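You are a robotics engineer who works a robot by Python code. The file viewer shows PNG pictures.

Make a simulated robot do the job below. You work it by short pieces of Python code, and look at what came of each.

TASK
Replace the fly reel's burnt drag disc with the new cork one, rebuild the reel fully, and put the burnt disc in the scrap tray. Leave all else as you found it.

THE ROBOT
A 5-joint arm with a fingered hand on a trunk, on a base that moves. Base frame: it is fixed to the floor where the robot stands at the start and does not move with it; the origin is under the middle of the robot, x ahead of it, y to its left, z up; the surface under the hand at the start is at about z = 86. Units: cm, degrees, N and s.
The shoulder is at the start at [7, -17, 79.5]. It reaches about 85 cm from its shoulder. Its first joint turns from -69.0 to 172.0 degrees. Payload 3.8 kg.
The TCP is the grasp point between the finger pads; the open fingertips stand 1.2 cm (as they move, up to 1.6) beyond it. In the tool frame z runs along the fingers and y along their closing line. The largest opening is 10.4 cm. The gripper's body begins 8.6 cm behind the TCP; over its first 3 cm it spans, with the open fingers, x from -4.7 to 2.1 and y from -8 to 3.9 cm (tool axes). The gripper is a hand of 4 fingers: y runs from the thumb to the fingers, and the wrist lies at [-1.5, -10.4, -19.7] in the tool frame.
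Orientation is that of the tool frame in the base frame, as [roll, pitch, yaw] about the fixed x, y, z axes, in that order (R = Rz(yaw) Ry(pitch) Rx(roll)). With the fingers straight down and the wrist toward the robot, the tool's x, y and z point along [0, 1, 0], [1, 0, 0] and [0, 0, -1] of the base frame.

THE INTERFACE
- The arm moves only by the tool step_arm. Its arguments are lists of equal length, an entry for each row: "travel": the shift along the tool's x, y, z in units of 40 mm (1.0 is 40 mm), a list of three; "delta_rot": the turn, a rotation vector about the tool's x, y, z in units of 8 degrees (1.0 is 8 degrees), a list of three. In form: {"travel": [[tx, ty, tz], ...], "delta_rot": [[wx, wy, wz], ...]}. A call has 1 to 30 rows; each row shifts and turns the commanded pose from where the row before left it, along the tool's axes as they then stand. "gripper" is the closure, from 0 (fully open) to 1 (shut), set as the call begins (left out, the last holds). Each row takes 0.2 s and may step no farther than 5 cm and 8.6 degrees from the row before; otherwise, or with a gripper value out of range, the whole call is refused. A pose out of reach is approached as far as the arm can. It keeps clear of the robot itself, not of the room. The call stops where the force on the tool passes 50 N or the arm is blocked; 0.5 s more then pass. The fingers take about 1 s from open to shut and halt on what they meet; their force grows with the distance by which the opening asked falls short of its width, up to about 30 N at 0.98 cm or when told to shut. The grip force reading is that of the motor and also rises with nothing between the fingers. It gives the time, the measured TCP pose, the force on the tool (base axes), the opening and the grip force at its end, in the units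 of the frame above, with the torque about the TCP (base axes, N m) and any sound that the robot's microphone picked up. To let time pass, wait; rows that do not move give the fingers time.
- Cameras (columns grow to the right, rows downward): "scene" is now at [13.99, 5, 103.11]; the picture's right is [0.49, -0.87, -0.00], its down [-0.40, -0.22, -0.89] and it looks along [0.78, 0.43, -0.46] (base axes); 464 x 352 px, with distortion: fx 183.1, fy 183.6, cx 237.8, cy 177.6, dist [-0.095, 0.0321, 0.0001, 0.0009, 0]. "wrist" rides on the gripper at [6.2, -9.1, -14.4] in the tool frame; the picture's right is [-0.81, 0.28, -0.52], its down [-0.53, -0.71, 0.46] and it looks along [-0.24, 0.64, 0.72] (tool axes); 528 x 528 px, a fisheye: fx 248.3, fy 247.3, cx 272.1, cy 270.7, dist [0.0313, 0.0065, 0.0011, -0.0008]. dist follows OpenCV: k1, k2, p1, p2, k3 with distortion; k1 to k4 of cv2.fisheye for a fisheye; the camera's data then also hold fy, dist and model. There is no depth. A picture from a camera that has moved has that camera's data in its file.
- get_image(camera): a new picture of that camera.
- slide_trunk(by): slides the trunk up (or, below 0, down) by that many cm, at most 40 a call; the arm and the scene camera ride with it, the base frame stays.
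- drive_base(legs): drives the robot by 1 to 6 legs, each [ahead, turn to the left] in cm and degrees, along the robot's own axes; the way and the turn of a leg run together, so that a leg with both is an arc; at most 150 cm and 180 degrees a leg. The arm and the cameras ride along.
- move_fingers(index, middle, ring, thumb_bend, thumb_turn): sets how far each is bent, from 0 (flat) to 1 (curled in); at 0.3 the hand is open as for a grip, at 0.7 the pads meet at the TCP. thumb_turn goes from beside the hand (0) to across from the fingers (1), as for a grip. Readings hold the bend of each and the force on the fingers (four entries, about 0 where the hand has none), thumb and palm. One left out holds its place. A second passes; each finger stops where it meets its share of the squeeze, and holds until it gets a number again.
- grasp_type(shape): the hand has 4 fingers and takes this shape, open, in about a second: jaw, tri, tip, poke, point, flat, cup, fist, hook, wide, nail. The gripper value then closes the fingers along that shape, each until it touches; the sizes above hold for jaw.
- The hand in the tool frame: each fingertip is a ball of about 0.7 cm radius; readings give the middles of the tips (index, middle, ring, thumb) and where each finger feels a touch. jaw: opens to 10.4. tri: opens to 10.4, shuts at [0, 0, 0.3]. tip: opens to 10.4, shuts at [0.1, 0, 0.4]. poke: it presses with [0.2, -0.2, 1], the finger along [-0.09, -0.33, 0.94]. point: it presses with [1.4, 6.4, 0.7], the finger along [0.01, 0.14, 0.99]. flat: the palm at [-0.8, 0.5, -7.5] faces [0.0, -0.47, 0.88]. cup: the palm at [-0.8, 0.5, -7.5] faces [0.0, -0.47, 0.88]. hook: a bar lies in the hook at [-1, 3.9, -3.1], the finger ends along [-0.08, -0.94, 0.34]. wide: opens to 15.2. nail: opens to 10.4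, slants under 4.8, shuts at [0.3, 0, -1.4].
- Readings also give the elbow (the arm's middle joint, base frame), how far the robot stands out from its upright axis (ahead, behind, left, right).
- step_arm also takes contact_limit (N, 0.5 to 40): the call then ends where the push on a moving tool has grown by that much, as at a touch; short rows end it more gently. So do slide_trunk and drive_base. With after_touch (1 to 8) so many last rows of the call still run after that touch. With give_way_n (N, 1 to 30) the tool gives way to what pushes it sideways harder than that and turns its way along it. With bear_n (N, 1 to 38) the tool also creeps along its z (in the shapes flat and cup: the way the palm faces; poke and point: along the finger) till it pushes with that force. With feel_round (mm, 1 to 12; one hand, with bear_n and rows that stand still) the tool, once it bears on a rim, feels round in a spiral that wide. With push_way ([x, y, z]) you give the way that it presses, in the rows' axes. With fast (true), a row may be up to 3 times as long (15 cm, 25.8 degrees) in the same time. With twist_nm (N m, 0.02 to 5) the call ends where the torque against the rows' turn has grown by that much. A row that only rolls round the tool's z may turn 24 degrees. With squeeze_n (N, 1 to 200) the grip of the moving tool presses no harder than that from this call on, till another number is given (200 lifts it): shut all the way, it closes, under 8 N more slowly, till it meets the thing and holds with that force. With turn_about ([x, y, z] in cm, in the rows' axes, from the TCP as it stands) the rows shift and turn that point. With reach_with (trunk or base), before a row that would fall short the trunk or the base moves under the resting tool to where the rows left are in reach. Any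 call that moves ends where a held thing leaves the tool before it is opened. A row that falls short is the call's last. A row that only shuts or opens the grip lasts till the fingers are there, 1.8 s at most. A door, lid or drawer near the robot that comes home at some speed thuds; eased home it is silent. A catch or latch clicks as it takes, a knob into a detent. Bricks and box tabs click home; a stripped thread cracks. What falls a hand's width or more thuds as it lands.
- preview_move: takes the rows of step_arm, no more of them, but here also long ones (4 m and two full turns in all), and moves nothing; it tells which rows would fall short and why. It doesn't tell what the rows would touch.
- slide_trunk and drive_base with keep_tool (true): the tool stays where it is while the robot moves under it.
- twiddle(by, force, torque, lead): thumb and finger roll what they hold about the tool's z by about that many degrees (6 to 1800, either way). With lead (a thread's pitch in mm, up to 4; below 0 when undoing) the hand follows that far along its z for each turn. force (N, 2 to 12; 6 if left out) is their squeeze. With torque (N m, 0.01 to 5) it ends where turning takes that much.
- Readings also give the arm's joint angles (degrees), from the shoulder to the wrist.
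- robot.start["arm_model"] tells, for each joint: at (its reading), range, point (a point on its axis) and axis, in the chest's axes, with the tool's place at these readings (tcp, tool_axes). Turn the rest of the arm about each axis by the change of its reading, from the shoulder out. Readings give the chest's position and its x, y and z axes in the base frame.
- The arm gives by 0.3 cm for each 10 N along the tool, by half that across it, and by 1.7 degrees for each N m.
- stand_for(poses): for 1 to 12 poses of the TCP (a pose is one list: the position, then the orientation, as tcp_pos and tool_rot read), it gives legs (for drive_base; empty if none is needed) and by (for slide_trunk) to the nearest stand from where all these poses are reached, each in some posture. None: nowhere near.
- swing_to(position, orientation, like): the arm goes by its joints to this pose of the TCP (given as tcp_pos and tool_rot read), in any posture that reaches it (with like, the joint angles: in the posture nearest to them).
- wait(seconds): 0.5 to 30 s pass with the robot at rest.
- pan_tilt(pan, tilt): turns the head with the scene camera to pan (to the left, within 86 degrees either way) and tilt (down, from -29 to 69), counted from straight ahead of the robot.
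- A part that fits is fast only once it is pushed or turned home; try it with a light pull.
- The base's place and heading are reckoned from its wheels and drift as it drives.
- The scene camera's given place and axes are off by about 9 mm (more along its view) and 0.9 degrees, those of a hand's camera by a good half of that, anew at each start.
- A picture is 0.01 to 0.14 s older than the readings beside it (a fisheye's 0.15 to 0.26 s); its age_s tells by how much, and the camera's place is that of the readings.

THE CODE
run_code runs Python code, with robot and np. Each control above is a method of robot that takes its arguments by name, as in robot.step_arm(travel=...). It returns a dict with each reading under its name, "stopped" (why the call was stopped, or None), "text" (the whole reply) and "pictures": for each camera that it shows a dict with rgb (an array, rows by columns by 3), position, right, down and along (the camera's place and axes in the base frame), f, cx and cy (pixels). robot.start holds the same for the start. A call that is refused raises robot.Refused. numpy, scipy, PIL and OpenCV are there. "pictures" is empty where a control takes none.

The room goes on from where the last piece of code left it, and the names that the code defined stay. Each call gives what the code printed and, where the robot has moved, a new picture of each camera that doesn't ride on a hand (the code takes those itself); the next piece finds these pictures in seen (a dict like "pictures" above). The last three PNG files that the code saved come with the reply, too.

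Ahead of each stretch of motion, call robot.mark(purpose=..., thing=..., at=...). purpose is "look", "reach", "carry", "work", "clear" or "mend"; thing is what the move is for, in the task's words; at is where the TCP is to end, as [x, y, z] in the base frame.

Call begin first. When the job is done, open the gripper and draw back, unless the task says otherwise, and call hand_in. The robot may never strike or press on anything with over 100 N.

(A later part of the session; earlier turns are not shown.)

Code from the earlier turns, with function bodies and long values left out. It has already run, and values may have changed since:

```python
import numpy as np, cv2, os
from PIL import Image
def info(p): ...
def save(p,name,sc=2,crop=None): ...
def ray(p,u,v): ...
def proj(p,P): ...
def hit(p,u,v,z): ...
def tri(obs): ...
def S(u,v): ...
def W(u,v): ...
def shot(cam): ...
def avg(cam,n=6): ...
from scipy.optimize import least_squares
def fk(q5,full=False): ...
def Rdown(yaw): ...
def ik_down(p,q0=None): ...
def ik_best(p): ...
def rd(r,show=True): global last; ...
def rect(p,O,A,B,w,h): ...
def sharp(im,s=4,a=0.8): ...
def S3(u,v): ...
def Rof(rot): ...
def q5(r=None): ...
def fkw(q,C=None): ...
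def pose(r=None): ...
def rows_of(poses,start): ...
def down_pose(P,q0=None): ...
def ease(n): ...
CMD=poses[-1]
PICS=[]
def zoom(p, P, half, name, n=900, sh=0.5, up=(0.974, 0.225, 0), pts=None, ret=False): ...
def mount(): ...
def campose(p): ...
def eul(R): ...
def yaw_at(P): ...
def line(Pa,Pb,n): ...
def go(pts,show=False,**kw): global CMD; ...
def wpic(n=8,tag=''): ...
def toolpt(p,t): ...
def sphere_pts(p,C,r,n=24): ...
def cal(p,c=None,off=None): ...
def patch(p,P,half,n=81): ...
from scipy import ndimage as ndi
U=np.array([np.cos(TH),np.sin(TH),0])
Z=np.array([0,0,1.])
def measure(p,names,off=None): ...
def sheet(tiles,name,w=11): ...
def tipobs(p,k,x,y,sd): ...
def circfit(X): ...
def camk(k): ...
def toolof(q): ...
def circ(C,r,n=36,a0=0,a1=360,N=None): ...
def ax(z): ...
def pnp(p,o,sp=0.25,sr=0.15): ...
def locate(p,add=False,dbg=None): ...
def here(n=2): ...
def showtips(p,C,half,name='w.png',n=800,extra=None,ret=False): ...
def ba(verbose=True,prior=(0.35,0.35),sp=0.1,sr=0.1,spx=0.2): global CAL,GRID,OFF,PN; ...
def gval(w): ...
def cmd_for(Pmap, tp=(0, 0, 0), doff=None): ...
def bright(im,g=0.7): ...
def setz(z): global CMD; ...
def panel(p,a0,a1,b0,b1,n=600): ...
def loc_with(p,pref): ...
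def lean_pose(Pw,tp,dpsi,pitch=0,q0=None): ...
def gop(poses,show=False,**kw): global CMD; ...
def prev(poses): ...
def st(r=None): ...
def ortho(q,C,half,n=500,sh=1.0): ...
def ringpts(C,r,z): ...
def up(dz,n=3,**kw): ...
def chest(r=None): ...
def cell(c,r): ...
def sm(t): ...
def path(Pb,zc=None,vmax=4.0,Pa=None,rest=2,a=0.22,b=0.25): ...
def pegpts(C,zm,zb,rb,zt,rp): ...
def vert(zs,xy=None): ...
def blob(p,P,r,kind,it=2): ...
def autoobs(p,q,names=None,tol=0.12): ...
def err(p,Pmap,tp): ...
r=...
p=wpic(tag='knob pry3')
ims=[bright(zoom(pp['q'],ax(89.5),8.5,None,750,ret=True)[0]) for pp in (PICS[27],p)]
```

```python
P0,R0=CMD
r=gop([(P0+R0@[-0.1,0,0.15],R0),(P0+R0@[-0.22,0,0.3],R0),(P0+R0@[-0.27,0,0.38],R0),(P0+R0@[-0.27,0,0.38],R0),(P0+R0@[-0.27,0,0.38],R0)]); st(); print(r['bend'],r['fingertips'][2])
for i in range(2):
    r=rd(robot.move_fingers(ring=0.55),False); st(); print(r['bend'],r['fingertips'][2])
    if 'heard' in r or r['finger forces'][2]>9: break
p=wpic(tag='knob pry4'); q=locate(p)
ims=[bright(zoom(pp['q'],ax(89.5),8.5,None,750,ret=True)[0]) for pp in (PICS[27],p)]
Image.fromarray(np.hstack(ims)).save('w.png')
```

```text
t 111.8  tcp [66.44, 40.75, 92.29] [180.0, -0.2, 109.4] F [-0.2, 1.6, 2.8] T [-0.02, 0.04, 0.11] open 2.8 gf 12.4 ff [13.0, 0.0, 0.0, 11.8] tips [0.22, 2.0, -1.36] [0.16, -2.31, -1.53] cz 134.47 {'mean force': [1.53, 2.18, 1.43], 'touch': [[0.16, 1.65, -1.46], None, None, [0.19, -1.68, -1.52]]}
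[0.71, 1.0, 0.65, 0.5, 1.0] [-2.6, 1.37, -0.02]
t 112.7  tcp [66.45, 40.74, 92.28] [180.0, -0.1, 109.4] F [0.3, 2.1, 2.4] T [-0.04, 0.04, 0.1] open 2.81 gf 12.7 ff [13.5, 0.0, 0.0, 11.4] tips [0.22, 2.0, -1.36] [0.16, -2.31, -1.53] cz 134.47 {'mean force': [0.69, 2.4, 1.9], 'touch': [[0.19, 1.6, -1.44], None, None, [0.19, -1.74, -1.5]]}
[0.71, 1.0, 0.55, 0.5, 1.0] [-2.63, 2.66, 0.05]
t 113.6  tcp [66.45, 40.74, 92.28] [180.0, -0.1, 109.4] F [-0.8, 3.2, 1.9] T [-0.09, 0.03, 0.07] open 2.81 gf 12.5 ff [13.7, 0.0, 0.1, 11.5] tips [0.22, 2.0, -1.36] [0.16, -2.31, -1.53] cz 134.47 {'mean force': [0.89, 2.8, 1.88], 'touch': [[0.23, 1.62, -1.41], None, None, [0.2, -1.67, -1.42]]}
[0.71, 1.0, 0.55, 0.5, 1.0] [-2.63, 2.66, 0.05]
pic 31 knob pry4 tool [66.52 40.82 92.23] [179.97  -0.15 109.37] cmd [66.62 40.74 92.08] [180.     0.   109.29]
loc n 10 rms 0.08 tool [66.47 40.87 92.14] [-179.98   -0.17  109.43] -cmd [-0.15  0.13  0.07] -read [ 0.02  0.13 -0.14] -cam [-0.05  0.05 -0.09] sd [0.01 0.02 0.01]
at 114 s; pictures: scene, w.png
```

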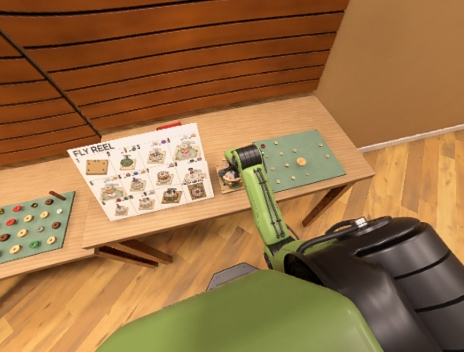

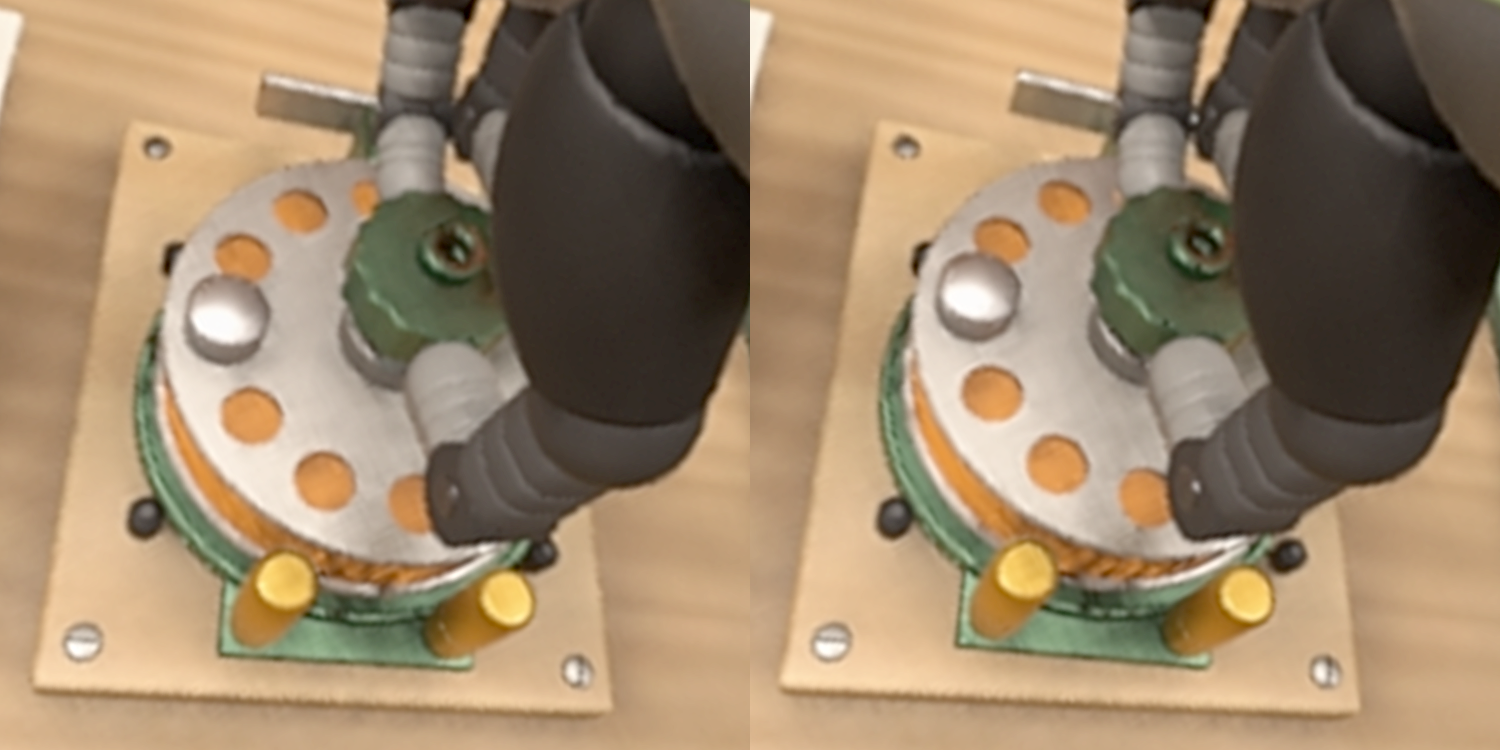

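```python
robot.mark(purpose='work',thing='fly reel (try turning the green knob)',at=CMD[0].tolist())
TP=np.array([0.18,-0.08,-1.45]); PW=CMD[0]+CMD[1]@TP+[-0.02,0.08,0.06]
r=gop([lean_pose(PW,TP,d)[0] for d in (1,4,8,12,15,17,17,17)],twist_nm=0.45); st(); print(r['text'] if r['stopped'] else '')
p=wpic(tag='knob twist'); q=locate(p)
ims=[bright(ortho(pp['q'],ax(94.1),2.6,500)) for pp in (PICS[31],p)]
ims2=[bright(ortho(pp['q'],ax(87.6),8.5,500,0.5)) for pp in (PICS[31],p)]
Image.fromarray(np.vstack([np.hstack(ims),np.hstack(ims2)])).save('w.png')
```

```text
t 115.3  tcp [66.8, 40.59, 92.14] [-179.9, 11.6, 126.2] F [3.1, -0.5, -1.8] T [0.02, 0.03, -0.18] open 2.72 gf 12.0 ff [16.0, 0.0, 0.0, 8.4] tips [0.12, 1.98, -1.4] [0.4, -2.2, -1.45] cz 134.38 {'mean force': [1.94, -0.42, -1.4], 'touch': [[0.15, 1.63, -1.21], None, None, [0.41, -1.67, -1.53]]}

pic 32 knob twist tool [66.8  40.58 92.27] [179.99  11.61 126.19] cmd [66.81 40.63 92.2 ] [-180.     11.76  126.63]
loc n 13 rms 0.09 tool [66.76 40.56 92.19] [179.92  11.53 126.09] -cmd [-0.05 -0.07 -0.01] -read [-0.04 -0.03  0.05] -cam [-0.04 -0.01 -0.08] sd [0.01 0.01 0.01]
at 115 s; pictures: scene, w.png
```

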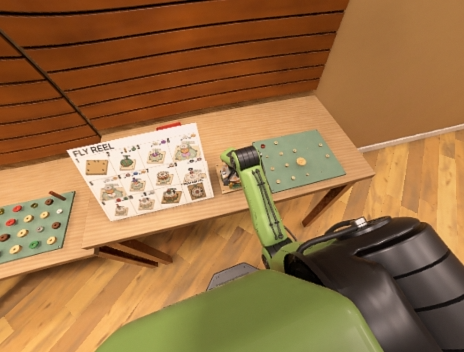

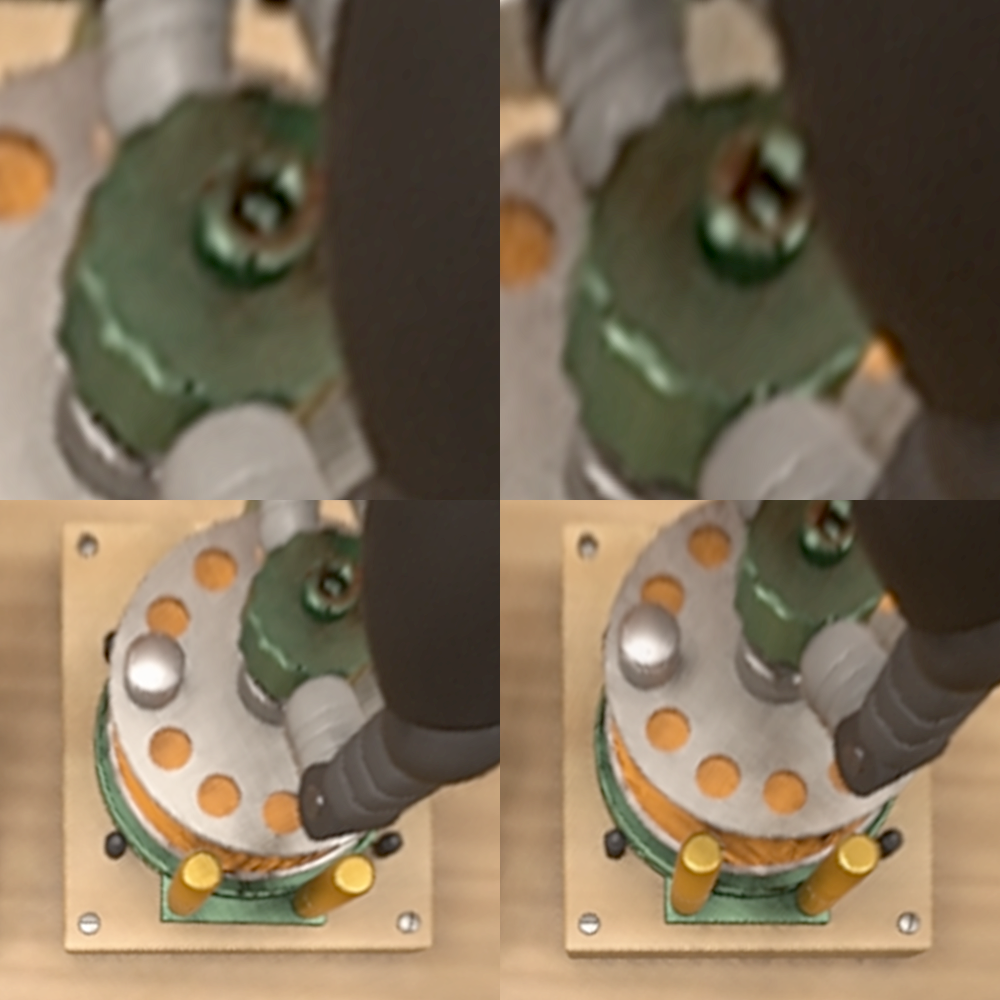

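```python
robot.mark(purpose='work',thing='fly reel (lever the green knob off, ring finger on the spool)',at=CMD[0].tolist())
r=rd(robot.move_fingers(ring=0.65),False); st(); print(r['bend'],r['fingertips'][2])
r=gop([lean_pose(PW,TP,d)[0] for d in (14,9,4,-1,-5,-8,-10,-10,-10)]); st(); print(r['bend'],r['fingertips'][2])
p=wpic(tag='knob lever'); q=locate(p)
ims=[bright(zoom(pp['q'],ax(89.5),8.5,None,750,ret=True)[0]) for pp in (PICS[20],p)]
Image.fromarray(np.hstack(ims)).save('w.png')
```

```text
t 116.2  tcp [66.8, 40.6, 92.14] [-179.8, 11.6, 126.2] F [2.2, -0.1, -2.3] T [0.03, 0.06, -0.13] open 2.72 gf 12.4 ff [15.2, 0.0, 0.1, 8.8] tips [0.12, 1.98, -1.4] [0.4, -2.2, -1.45] cz 134.39 {'mean force': [2.02, -1.05, -1.34], 'touch': [[0.15, 1.63, -1.17], None, None, [0.37, -1.71, -1.49]]}
[0.71, 1.0, 0.65, 0.5, 1.0] [-2.64, 1.4, 0.01]
t 118.2 STOP stopped in row 8: the held thing left the tool; the commanded pose is now the measured one tcp [66.44, 41.09, 92.46] [179.8, -6.1, 100.7] F [-2.6, 4.1, 3.4] T [-0.21, 0.0, 0.02] open 2.5 gf 2.4 ff [0.0, 0.0, 3.5, 0.1] tips [0.31, 1.89, -1.43] [0.27, -2.14, -1.48] cz 134.45 {'touch': [None, None, [-3.01, 1.22, 0.82], None]}
[0.72, 1.0, 0.65, 0.5, 1.0] [-2.88, 1.25, -0.03]
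pic 33 knob lever tool [66.37 40.93 92.49] [179.91  -6.08 100.63] cmd [66.54 40.97 92.13] [180.    -6.89  99.63]
loc n 7 rms 0.06 tool [66.48 41.09 92.44] [179.84  -6.15 100.71] -cmd [-0.06  0.11  0.32] -read [ 0.04 -0.   -0.02] -cam [ 0.12  0.16 -0.05] sd [0.02 0.02 0.01]
at 118 s; pictures: scene, w.png
```

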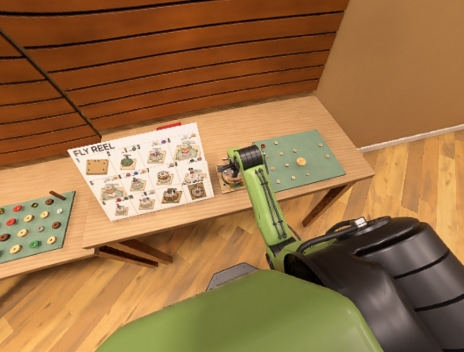

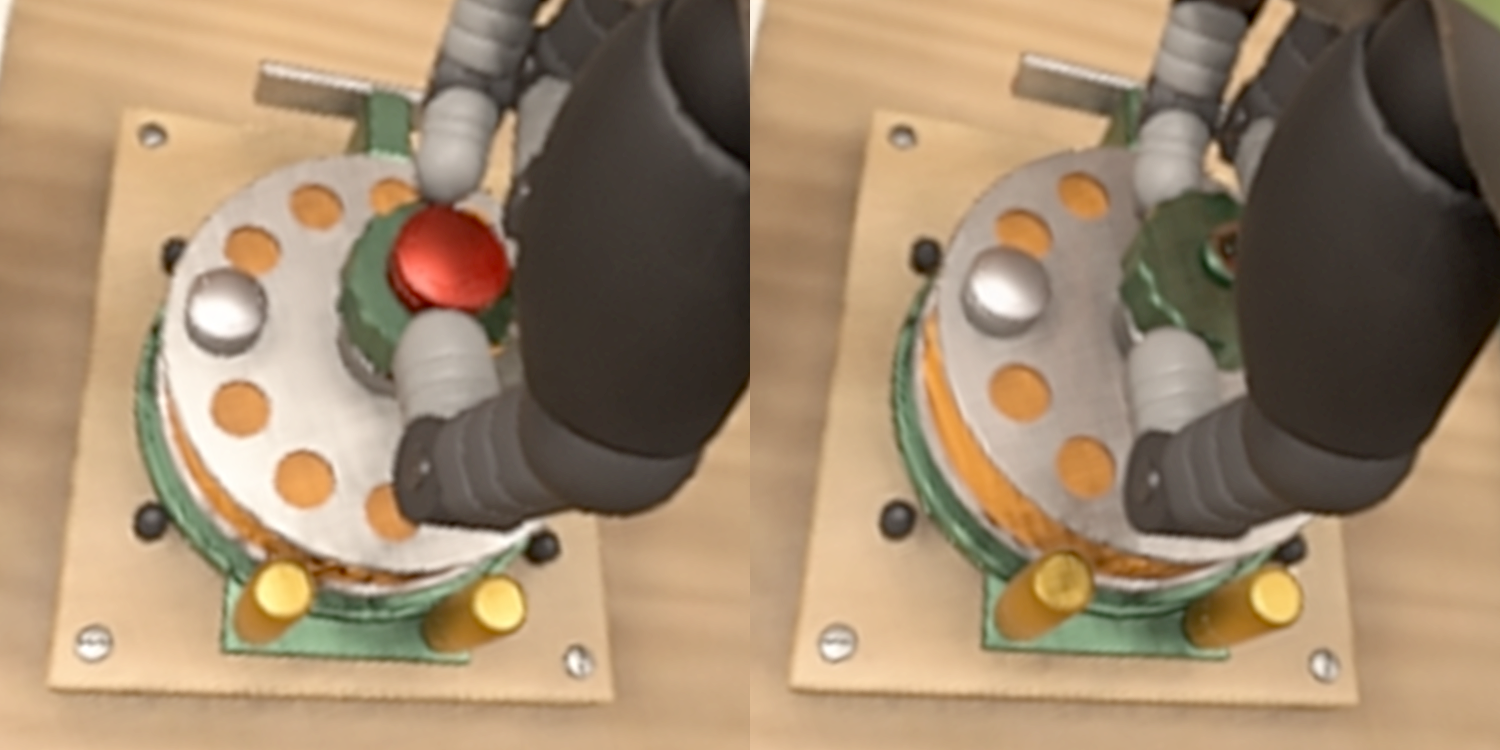

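```python
robot.mark(purpose='mend',thing='fly reel (let it settle in its jig)',at=[66.35,41.6,92.9])
CMD=pose(); P0,R0=CMD
PW=P0+R0@TP
r=gop([lean_pose(PW+np.array([-0.1,0.52,0.4])*s,TP,-8.5)[0] for s in (0.15,0.35,0.55,0.75,0.9,1,1)]); st(); print(r['bend'],r['fingertips'][2])
p=wpic(tag='settled'); q=locate(p)
ims=[bright(zoom(pp['q'],ax(89.5),8.5,None,750,ret=True)[0]) for pp in (PICS[20],p)]
Image.fromarray(np.hstack(ims)).save('w.png')
```

```text
t 120.6  tcp [66.43, 41.82, 92.82] [179.9, -5.6, 102.7] F [-0.5, 4.6, 0.7] T [-0.06, -0.01, 0.05] open 1.31 gf 2.3 ff [3.9, 0.0, 0.1, 0.9] tips [0.4, 1.24, -1.8] [0.21, -1.61, -1.66] cz 134.45 {'touch': [[0.0, 0.54, -1.31], None, None, [-0.22, -1.44, -1.68]]}
[0.75, 1.0, 0.66, 0.5, 1.0] [-2.74, 1.34, 0.02]
pic 34 settled tool [66.37 41.71 92.83] [179.95  -5.59 102.68] cmd [66.34 41.6  92.86] [180.   -5.8 102.5]
loc n 9 rms 0.09 tool [66.37 41.71 92.8 ] [179.83  -5.64 102.75] -cmd [ 0.04  0.11 -0.06] -read [-0.06 -0.11 -0.02] -cam [ 0.01  0.   -0.03] sd [0.01 0.02 0.01]
at 121 s; pictures: scene, w.png
```

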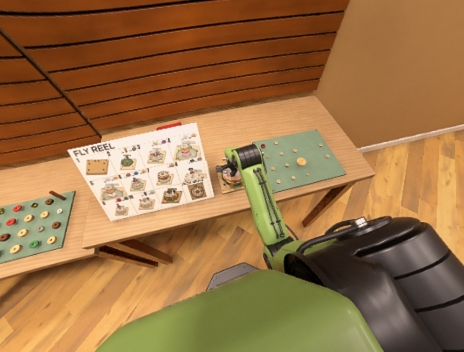

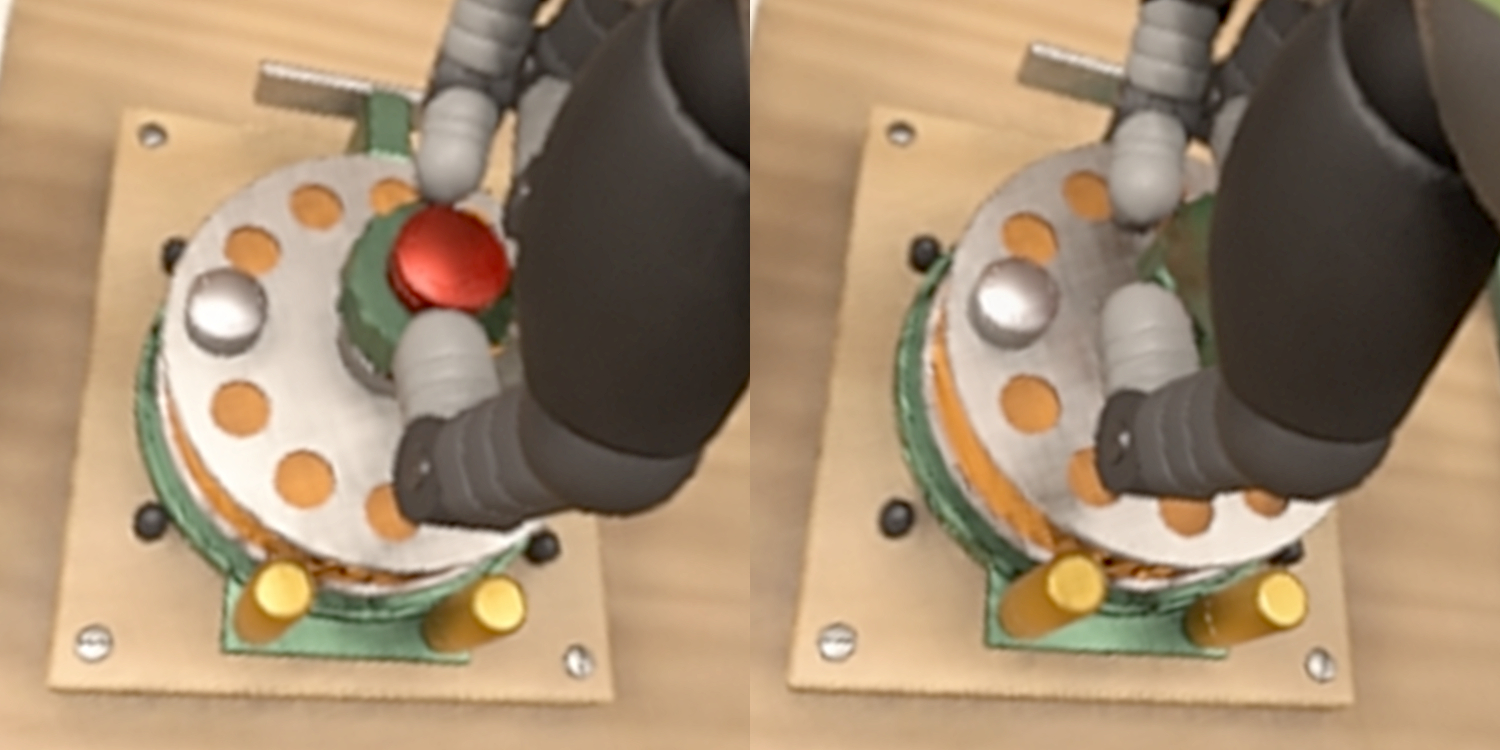

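```python
r=rd(robot.move_fingers(index=0.5,thumb_bend=0.48),False); st(); print(r['bend'],r['fingertips'])
p=wpic(tag='settled2'); q=locate(p)
ims=[bright(zoom(pp['q'],ax(89.5),8.5,None,750,ret=True)[0]) for pp in (PICS[20],p)]
Image.fromarray(np.hstack(ims)).save('w.png')
```

```text
t 122.0  tcp [66.33, 41.66, 92.78] [-180.0, -5.6, 102.6] F [0.2, 0.1, 0.1] T [0.0, -0.01, 0.0] open 3.5 gf 0.3 ff [0.2, 0.0, 0.0, 0.0] tips [0.63, 1.78, -0.5] [-0.72, -3.02, -0.06] cz 134.44 {'mean force': [-0.46, 1.44, 0.4], 'touch': [[0.33, 1.21, -0.43], None, None, None]}
[0.69, 1.0, 0.65, 0.48, 1.0] [[0.63, 1.78, -0.5], [-0.89, -0.34, -5.74], [-2.84, 1.37, 0.06], [-0.72, -3.02, -0.06]]
pic 35 settled2 tool [66.28 41.58 92.63] [-179.87   -5.61  102.61] cmd [66.34 41.6  92.86] [180.   -5.8 102.5]
loc n 8 rms 0.06 tool [66.31 41.59 92.67] [180.    -5.66 102.66] -cmd [-0.02 -0.01 -0.19] -read [-0.02 -0.07 -0.11] -cam [0.03 0.01 0.04] sd [0.01 0.02 0.01]
at 122 s; pictures: scene, w.png
```

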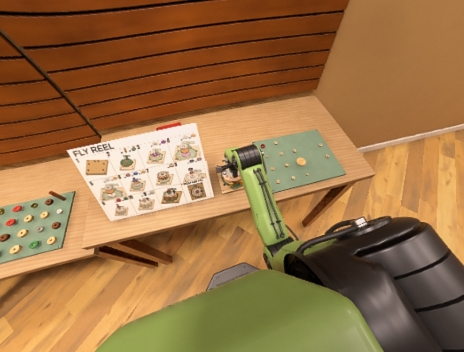

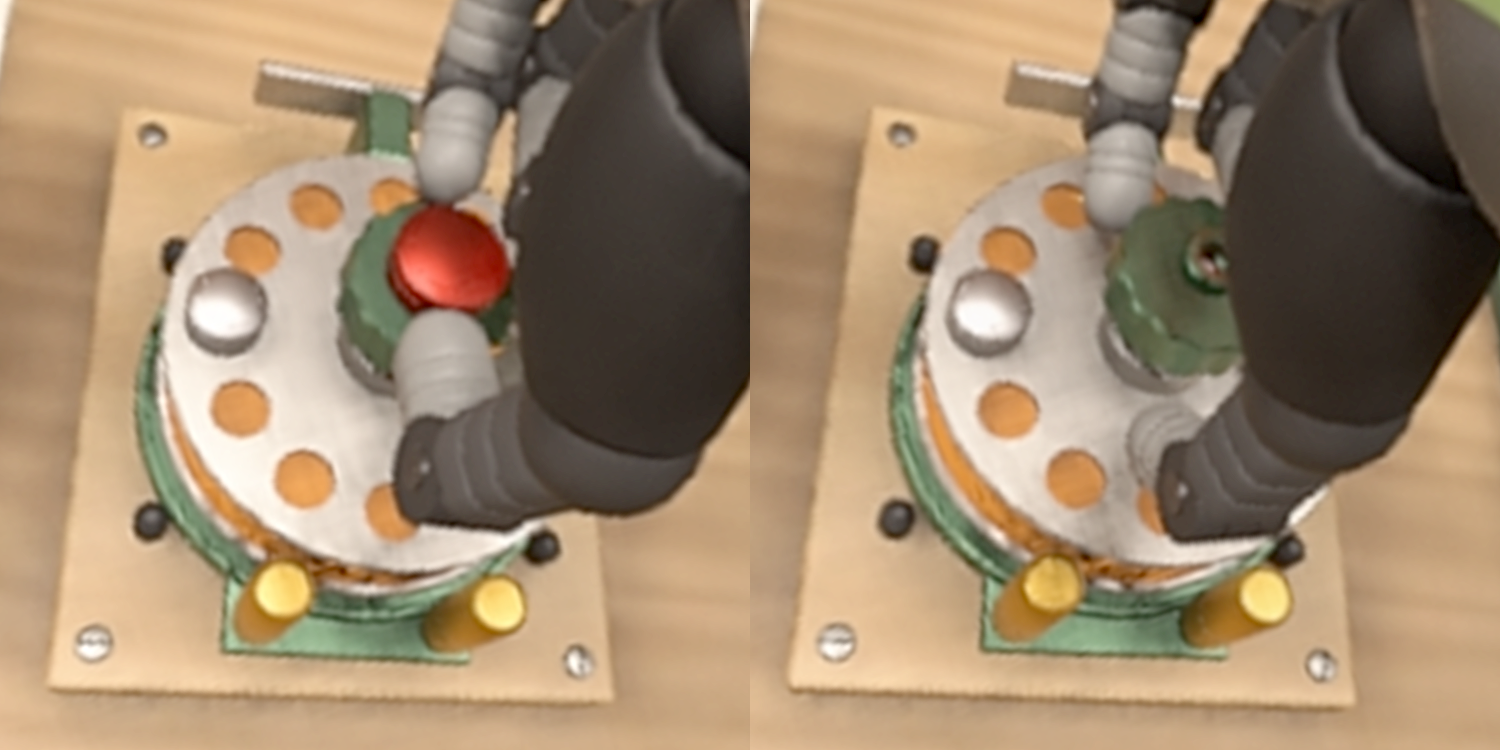

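```python
robot.mark(purpose='mend',thing='fly reel (centre the pinch on the green knob)',at=[66.5,40.6,92.7])
r=rd(robot.move_fingers(index=0.5),False); st()
p=PICS[-1]
TP=np.array([0.2,-0.08,-1.45]); PW=CMD[0]+CMD[1]@TP
e=err(p,[66.5,40.62,94.1],TP); print(e)
r=gop([lean_pose(PW+e*s,TP,-8.5)[0] for s in (0.25,0.7,1)]); st(); PW=PW+e
r=gop([CMD]*4,gripper=0.58); st(); print(r['bend'],r['fingertips'])
p=wpic(tag='recentred'); q=locate(p)
ims=[bright(zoom(pp['q'],ax(89.5),8.5,None,750,ret=True)[0]) for pp in (PICS[20],p)]
Image.fromarray(np.hstack(ims)).save('w.png')
```

```text
t 123.2  tcp [66.31, 41.66, 92.78] [-180.0, -5.6, 102.6] F [0.3, 0.2, 0.8] T [0.0, -0.01, 0.01] open 5.18 gf 0.0 ff [0.0, 0.0, 0.1, 0.0] tips [0.64, 3.12, 0.32] [-0.92, -3.45, 0.29] cz 134.44 {'mean force': [0.12, 0.14, -0.11]}
[ 0.28 -1.01 -0.03]
t 124.3  tcp [66.61, 40.62, 92.64] [180.0, -5.7, 100.4] F [0.4, 0.6, 0.0] T [0.01, -0.01, -0.01] open 5.43 gf 0.0 ff [0.0, 0.0, 0.0, 0.0] tips [0.53, 3.26, 0.37] [-0.82, -3.51, 0.33] cz 134.44 {}
t 125.8  tcp [66.61, 40.6, 92.64] [180.0, -5.7, 100.4] F [-0.7, 0.0, 1.5] T [-0.01, -0.01, 0.03] open 4.32 gf 0.0 ff [0.0, 0.0, 0.0, 0.0] tips [0.12, 2.86, -1.39] [0.13, -3.06, -1.49] cz 134.44 {'mean force': [-0.01, -0.05, -0.1]}
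[0.63, 0.93, 0.95, 0.4, 1.0] [[0.12, 2.86, -1.39], [-0.92, -0.41, -4.73], [-2.43, -0.67, -5.58], [0.13, -3.06, -1.49]]
pic 36 recentred tool [66.6  40.6  92.61] [-179.94   -5.73  100.4 ] cmd [66.61 40.59 92.83] [180.    -5.83 100.43]
loc n 8 rms 0.04 tool [66.6  40.62 92.66] [179.97  -5.82 100.44] -cmd [-0.01  0.02 -0.17] -read [-0.01  0.02  0.02] -cam [0.   0.02 0.05] sd [0.01 0.02 0.01]
at 126 s; pictures: scene, w.png
```

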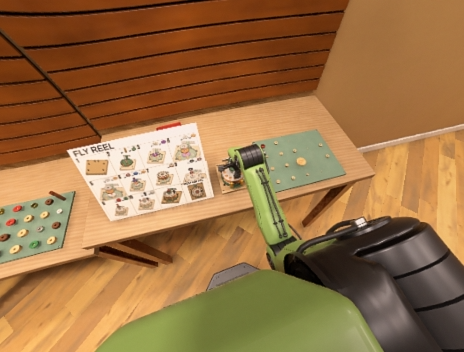

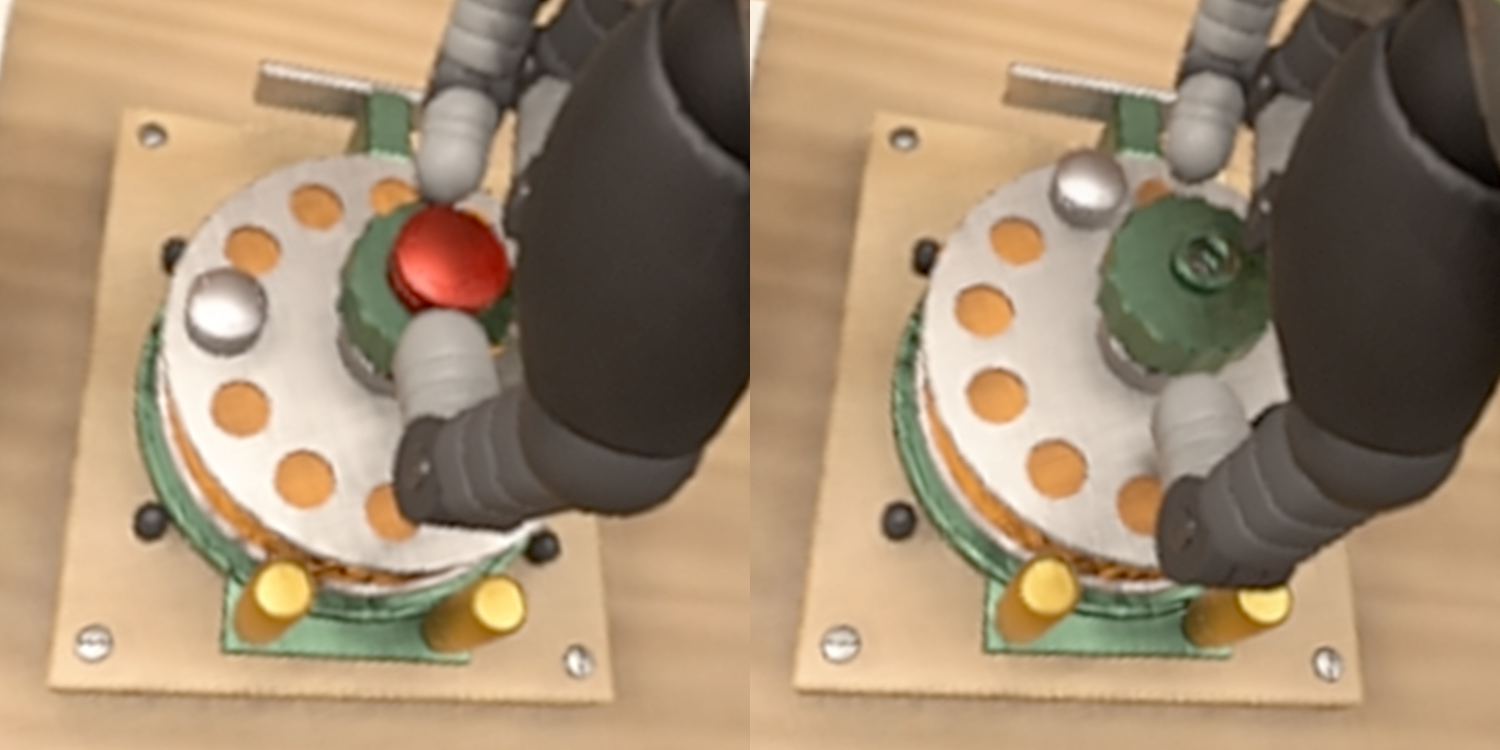

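```python
def edgepts(q,C,r,angs,N=None,w=0.2,score=None,ns=41):
    N=Z if N is None else N
    e1=U-N*(U@N); e1/=np.linalg.norm(e1); e2=np.cross(N,e1)
    a=np.radians(angs); D=np.cos(a)[:,None]*e1+np.sin(a)[:,None]*e2
    s=np.linspace(-w,w,ns); P=np.array(C)+D[:,None,:]*(r+s)[None,:,None]
    uv=proj(q,P).astype(np.float32); im=cv2.remap(q['rgb'].astype(np.float32),uv[...,0],uv[...,1],cv2.INTER_CUBIC)
    if score is None: g=np.linalg.norm(ndi.gaussian_filter1d(im,2,axis=1,order=1),axis=2)
    else: g=-ndi.gaussian_filter1d(score(im),2,axis=1,order=1)
    gw=g*np.exp(-(s/w)**2*0.7); k=gw[:,2:-2].argmax(1)+2; i=np.arange(len(a))
    for _ in range(6):
        k=np.clip(k+(g[i,np.minimum(k+1,ns-1)]>g[i,k]).astype(int)-(g[i,k-1]>g[i,k]).astype(int),1,ns-2)
    d=(g[i,k-1]-g[i,k+1])/(2*(g[i,k-1]-2*g[i,k]+g[i,k+1])-1e-9); d=np.clip(d,-1,1)
    Pe=np.array(C)+D*(r+s[k]+d*(s[1]-s[0]))[:,None]
    return proj(q,Pe),g[i,k]*(k>1)*(k<ns-2)
def cfit(q,C,r,arcs=((0,360),),free='xy',N=None,w=0.2,score=None,show=None,half=None,step=5,verbose=True):
    """fit a circle (angles from U toward V) to picture edges; free: x y z r and t (tilt)"""
    angs=np.concatenate([np.arange(a,b,step) for a,b in arcs]).astype(float)
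    C=np.array(C,float); N=Z.copy() if N is None else np.array(N,float); o=np.array(q['position'])
    for it in range(4):
        uv,g=edgepts(q,C,r,angs,N,w if it<2 else w*0.7,score); ok=g>0.25*np.median(g[g>0])
        Dr=np.array([ray(q,*x) for x in uv[ok]])
        def un(x):
            c=C.copy(); rr=r; n=N.copy(); i=0
            for ch in free:
                if ch in 'xyz': c['xyz'.index(ch)]+=x[i]; i+=1
                elif ch=='r': rr+=x[i]; i+=1
                elif ch=='t': n=n+np.array([x[i],x[i+1],0]); n/=np.linalg.norm(n); i+=2
            return c,rr,n
        def res(x):
            c,rr,n=un(x); P=o+Dr*(((c-o)@n)/(Dr@n))[:,None]; return np.linalg.norm(P-c,axis=1)-rr
        s=least_squares(res,np.zeros(len(free)+('t' in free)),loss='cauchy',f_scale=0.025); C,r,N=un(s.x)
    e=res(np.zeros(len(s.x))); inl=np.abs(e)<0.05
    if verbose: print('circle',np.round(C,3),'r %.3f'%r,'tilt',np.degrees(N[:2]).round(1),'inl %d/%d rms %.3f'%(inl.sum(),len(angs),np.sqrt((e[inl]**2).mean())))
    if show:
        P=o+Dr*(((C-o)@N)/(Dr@N))[:,None]
        im=bright(zoom(q,C,half or r*1.6+0.3,None,500,pts=P[inl],ret=True)[0]); SHOW.append(im)
    return C,r,N
SHOW=[]
def flush(name='w.png',w=3):
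    global SHOW
    if SHOW: sheet(SHOW,name,min(w,len(SHOW)))
    SHOW=[]
green=lambda im: im[...,1]-im[...,0]
K0=cfit(PICS[26]['q'],[66.43,40.8,94.1],1.63,((-80,60),),'xyr',score=green,show=1)
K1=cfit(PICS[36]['q'],[66.5,40.65,94.1],1.63,((-40,60),),'xy',score=green,show=1)
KC=cfit(PICS[36]['q'],[66.5,40.65,94.6],0.6,((0,360),),'xyr',show=1,half=1.5)
flush()
```

```text
circle [66.41 40.83 94.1 ] r 1.618 tilt [0. 0.] inl 25/28 rms 0.020
circle [66.55 40.66 94.1 ] r 1.630 tilt [0. 0.] inl 17/20 rms 0.024
circle [66.42 40.67 94.6 ] r 0.525 tilt [0. 0.] inl 54/72 rms 0.024
at 126 s; pictures: w.png
```

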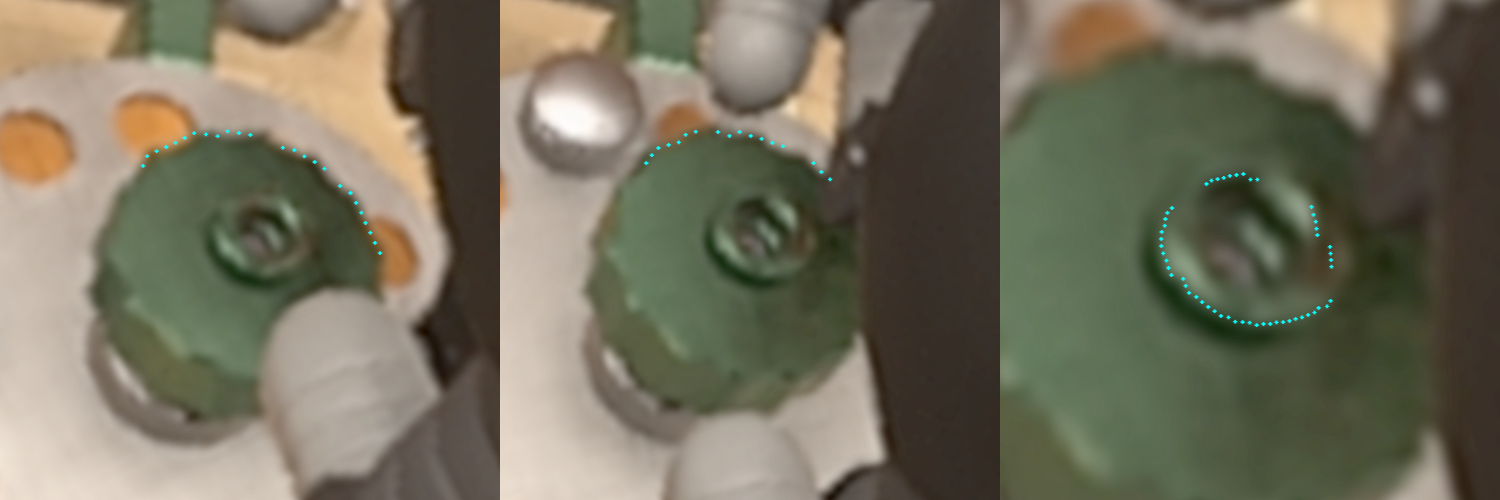

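```python
p=PICS[36]
e=err(p,[66.53,40.65,93.05],(0.38,-0.1,-1.45)); print(e)
robot.mark(purpose='reach',thing='fly reel (green knob)',at=(CMD[0]+e).tolist())
r=gop([lean_pose(PW+e*[a,a,b],TP,-8.5)[0] for a,b in ((0.6,0.2),(1,0.45),(1,0.65),(1,0.8),(1,0.92),(1,1),(1,1))],contact_limit=4); st(); PW=PW+e
p=wpic(tag='knob low'); q=locate(p)
print('knob in tool',p['R'].T@(np.array([66.53,40.65,93.05])-p['P']))
im=showtips(p,ax(92.5),6,None,n=800,ret=True)[0]
Image.fromarray(bright(im)).save('w.png')
```

```text
[ 0.07 -0.17 -1.09]
t 127.8 STOP stopped in row 7: the force on the tool changed by as much as was asked; the commanded pose now lies on the row's line, as far along as the tool got tcp [66.76, 40.39, 91.97] [179.9, -5.8, 99.9] F [-1.0, 0.7, 1.1] T [-0.03, -0.03, 0.02] open 4.32 gf 0.2 ff [0.0, 2.0, 0.0, 0.2] tips [0.12, 2.86, -1.39] [0.13, -3.06, -1.49] cz 134.43 {'touch': [None, [-1.06, 0.62, -2.31], None, None]}
pic 37 knob low tool [66.71 40.42 92.  ] [179.9   -5.79  99.95] cmd [66.68 40.42 91.73] [-180.     -5.85  100.06]
loc n 7 rms 0.06 tool [66.74 40.39 91.96] [179.93  -5.77 100.  ] -cmd [ 0.06 -0.03  0.23] -read [-0.02  0.   -0.01] -cam [ 0.04 -0.03 -0.04] sd [0.02 0.02 0.01]
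knob in tool [ 0.4  -0.17 -1.05]
tips [array([69.56, 40.87, 93.36]), array([63.73, 39.84, 93.45])] mid [66.65 40.35 93.41]
at 128 s; pictures: scene, w.png
```

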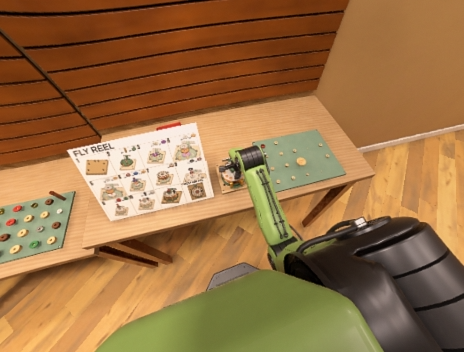

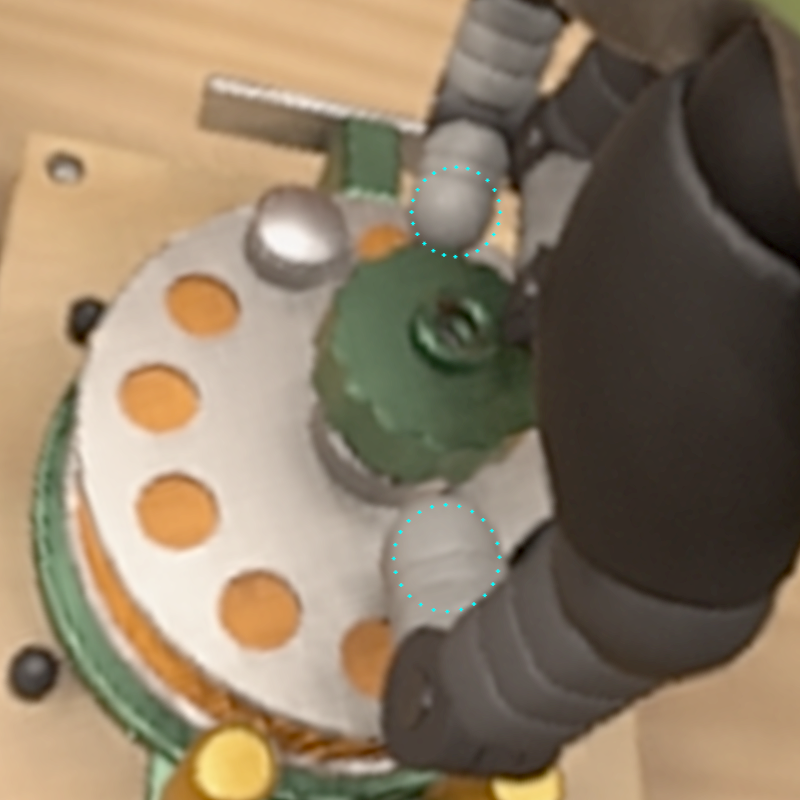

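```python
p=PICS[37]
CMD=(np.r_[CMD[0][:2],92.02],CMD[1])
TP=np.array([0.36,-0.1,-1.45]); PW=CMD[0]+CMD[1]@TP; e=err(p,[66.53,40.65,93.52],TP); print(e); PW=PW+e
r=gop([lean_pose(PW+[0,0,z],TP,d)[0] for d,z in ((-9,0.06),(-13,0.1),(-17,0.08),(-20,0.02),(-20,0),(-20,0))],gripper=0.62); st()
p=wpic(tag='knob lean20'); q=locate(p)
print('knob in tool',p['R'].T@(np.array([66.53,40.65,93.5])-p['P']))
im=showtips(p,ax(92.5),6,None,n=800,ret=True)[0]
Image.fromarray(bright(im)).save('w.png')
```

```text
[-0.08  0.07  0.08]
t 129.2  tcp [66.84, 40.61, 92.18] [179.7, -14.5, 88.7] F [2.1, 2.1, 3.2] T [-0.05, -0.02, 0.02] open 3.98 gf 0.0 ff [0.1, 3.3, 0.1, 0.1] tips [0.05, 2.66, -1.3] [0.11, -2.77, -1.46] cz 134.44 {'touch': [None, [-1.08, 0.41, -2.4], None, None]}
pic 38 knob lean20 tool [66.58 40.67 92.18] [179.65 -14.54  88.72] cmd [66.57 40.69 92.09] [-180.    -14.52   88.74]
loc n 5 rms 0.08 tool [66.7  40.74 92.16] [179.76 -14.69  88.64] -cmd [0.13 0.06 0.08] -read [-0.14  0.13 -0.02] -cam [ 0.12  0.07 -0.01] sd [0.02 0.02 0.01]
knob in tool [ 0.24 -0.16 -1.32]
tips [array([69.35, 40.4 , 93.44]), array([63.92, 40.55, 93.59])] mid [66.63 40.47 93.52]
at 129 s; pictures: scene, w.png
```

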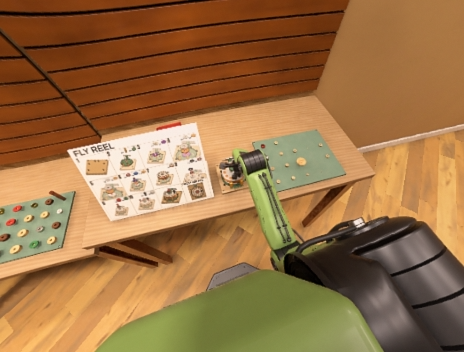

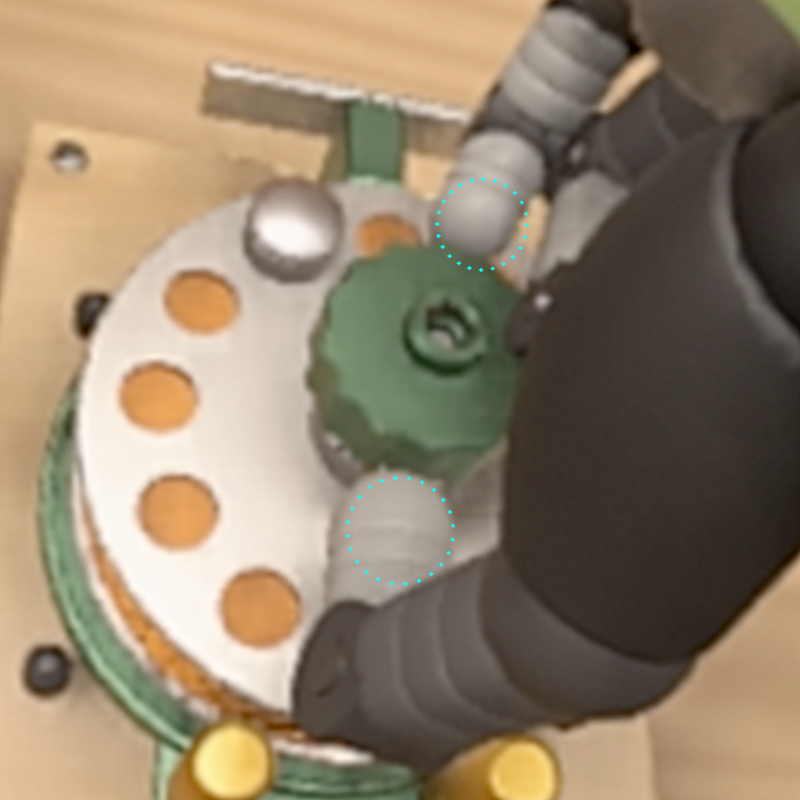

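```python
robot.mark(purpose='work',thing='fly reel (hold it down by the spool while pulling the green knob)',at=(CMD[0]+[0,0,0.4]).tolist())
r=gop([CMD]*4,gripper=1.0,squeeze_n=30); st(); print(r['bend'])
for i in range(7):
    z=last['fingertips'][2][2]
    r=rd(robot.move_fingers(ring=0.5 if z<-3.9 else 0.64),False); st(); print(r['bend'],r['fingertips'][2])
    if r['finger forces'][2]>0.5 or 'heard' in r: break
```

```text
t 131.1  tcp [66.64, 40.46, 91.96] [-180.0, -14.6, 88.5] F [-0.5, -3.8, 1.8] T [0.05, 0.05, -0.14] open 2.58 gf 30.4 ff [27.5, 0.0, 0.1, 28.4] tips [0.46, 1.98, -1.31] [0.23, -2.15, -1.5] cz 134.39 {'mean force': [0.54, -0.48, 2.22], 'touch': [[0.64, 1.61, -1.36], None, None, [0.44, -1.71, -1.34]]}
[0.72, 1.0, 1.0, 0.5, 1.0]
t 132.3  tcp [66.61, 40.69, 92.17] [180.0, -14.5, 88.7] F [0.4, -1.7, 1.6] T [0.05, 0.01, 0.07] open 2.61 gf 28.9 ff [28.8, 0.0, 0.0, 29.2] tips [0.26, 1.86, -1.34] [0.21, -2.16, -1.56] cz 134.37 {'mean force': [-0.47, -1.69, 1.97], 'touch': [[0.33, 1.59, -1.41], None, None, [0.26, -1.58, -1.44]]}
[0.72, 1.0, 0.84, 0.5, 1.0] [-2.58, -0.03, -3.76]
t 133.2  tcp [66.61, 40.69, 92.17] [180.0, -14.5, 88.7] F [0.7, -1.0, 2.1] T [0.01, 0.0, 0.06] open 2.61 gf 29.1 ff [28.8, 0.0, 0.1, 29.3] tips [0.26, 1.86, -1.34] [0.21, -2.16, -1.56] cz 134.37 {'mean force': [-0.45, -1.9, 2.03], 'touch': [[0.35, 1.59, -1.47], None, None, [0.23, -1.7, -1.53]]}
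[0.72, 1.0, 0.79, 0.5, 1.0] [-2.54, -0.07, -2.37]
t 134.1  tcp [66.61, 40.69, 92.17] [180.0, -14.5, 88.7] F [-0.9, -1.1, 2.0] T [0.02, 0.03, 0.02] open 2.61 gf 29.2 ff [28.7, 0.0, 0.0, 29.5] tips [0.26, 1.86, -1.34] [0.21, -2.16, -1.56] cz 134.37 {'mean force': [-0.03, -1.55, 1.74], 'touch': [[0.33, 1.62, -1.46], None, None, [0.15, -1.59, -1.46]]}
[0.72, 1.0, 0.73, 0.5, 1.0] [-2.62, 0.51, -1.11]
t 135.4  tcp [66.71, 40.36, 92.22] [179.6, -14.1, 88.7] F [-2.4, 2.1, 6.8] T [-0.37, -0.02, 0.0] open 2.5 gf 6.0 ff [0.0, 0.0, 12.6, 0.1] tips [0.26, 1.86, -1.34] [0.41, -2.11, -1.43] cz 134.42 {'mean force': [-1.35, 0.52, 3.94], 'touch': [None, None, [-3.03, 0.9, 0.34], None]}
[0.72, 1.0, 0.7, 0.5, 1.0] [-2.67, 1.13, -0.44]
at 135 s; pictures: scene
```

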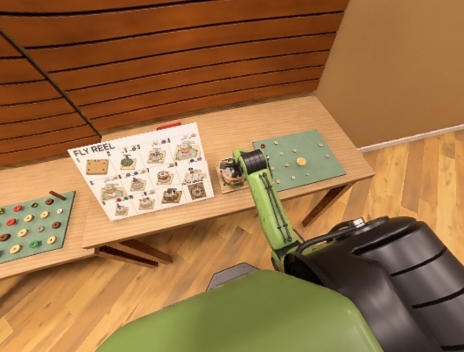

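```python
print(r['text'])
p=wpic(tag='knob ?'); q=locate(p)
ims=[bright(zoom(pp['q'],ax(90.5),7.5,None,750,ret=True)[0]) for pp in (PICS[38],p)]
Image.fromarray(np.hstack(ims)).save('w.png')
```

```text
time: 135.4
tcp_pos: [66.71, 40.36, 92.22]
tool_rot: [179.6, -14.1, 88.7]
contact_force: [-2.4, 2.1, 6.8]
mean force: [-1.35, 0.52, 3.94]
torque: [-0.37, -0.02, 0.0]
opening: 2.5
gripper_force: 6.0
shape: fingers
bend: [0.72, 1.0, 0.7, 0.5, 1.0]
finger forces: [0.0, 0.0, 12.6, 0.0, 0.1, 0.0]
fingertips: [[0.26, 1.86, -1.34], [-0.84, -0.19, -5.95], [-2.67, 1.13, -0.44], [0.41, -2.11, -1.43]]
touch: [-, -, [-3.03, 0.9, 0.34], -]
joint angles: [5.5, 2.1, 0.0, 111.0, 0.0, -76.9, 25.9]
elbow: [30.76, 25.18, 100.96]
trunk travel left (down, up): [-79.7, 14.3]
robot x, y, heading: [12.19, 38.02, 19.4]
stands out: [57.6, 27.2, 30.9, 30.9]
chest position: [12.39, 38.26, 134.42]
chest axes: [[0.944, 0.3299, 0.0009], [-0.3299, 0.944, -0.0006], [-0.0011, 0.0003, 1.0]]
head pan, tilt: [-20.1, 57.9]
pic 39 knob ? tool [66.72 40.54 92.3 ] [179.59 -14.13  88.81] cmd [66.57 40.69 92.09] [-180.    -14.52   88.74]
loc n 5 rms 0.07 tool [66.66 40.42 92.27] [179.57 -14.09  88.8 ] -cmd [ 0.09 -0.27  0.18] -read [-0.05  0.06  0.05] -cam [-0.06 -0.12 -0.04] sd [0.02 0.02 0.01]
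at 136 s; pictures: w.png
```

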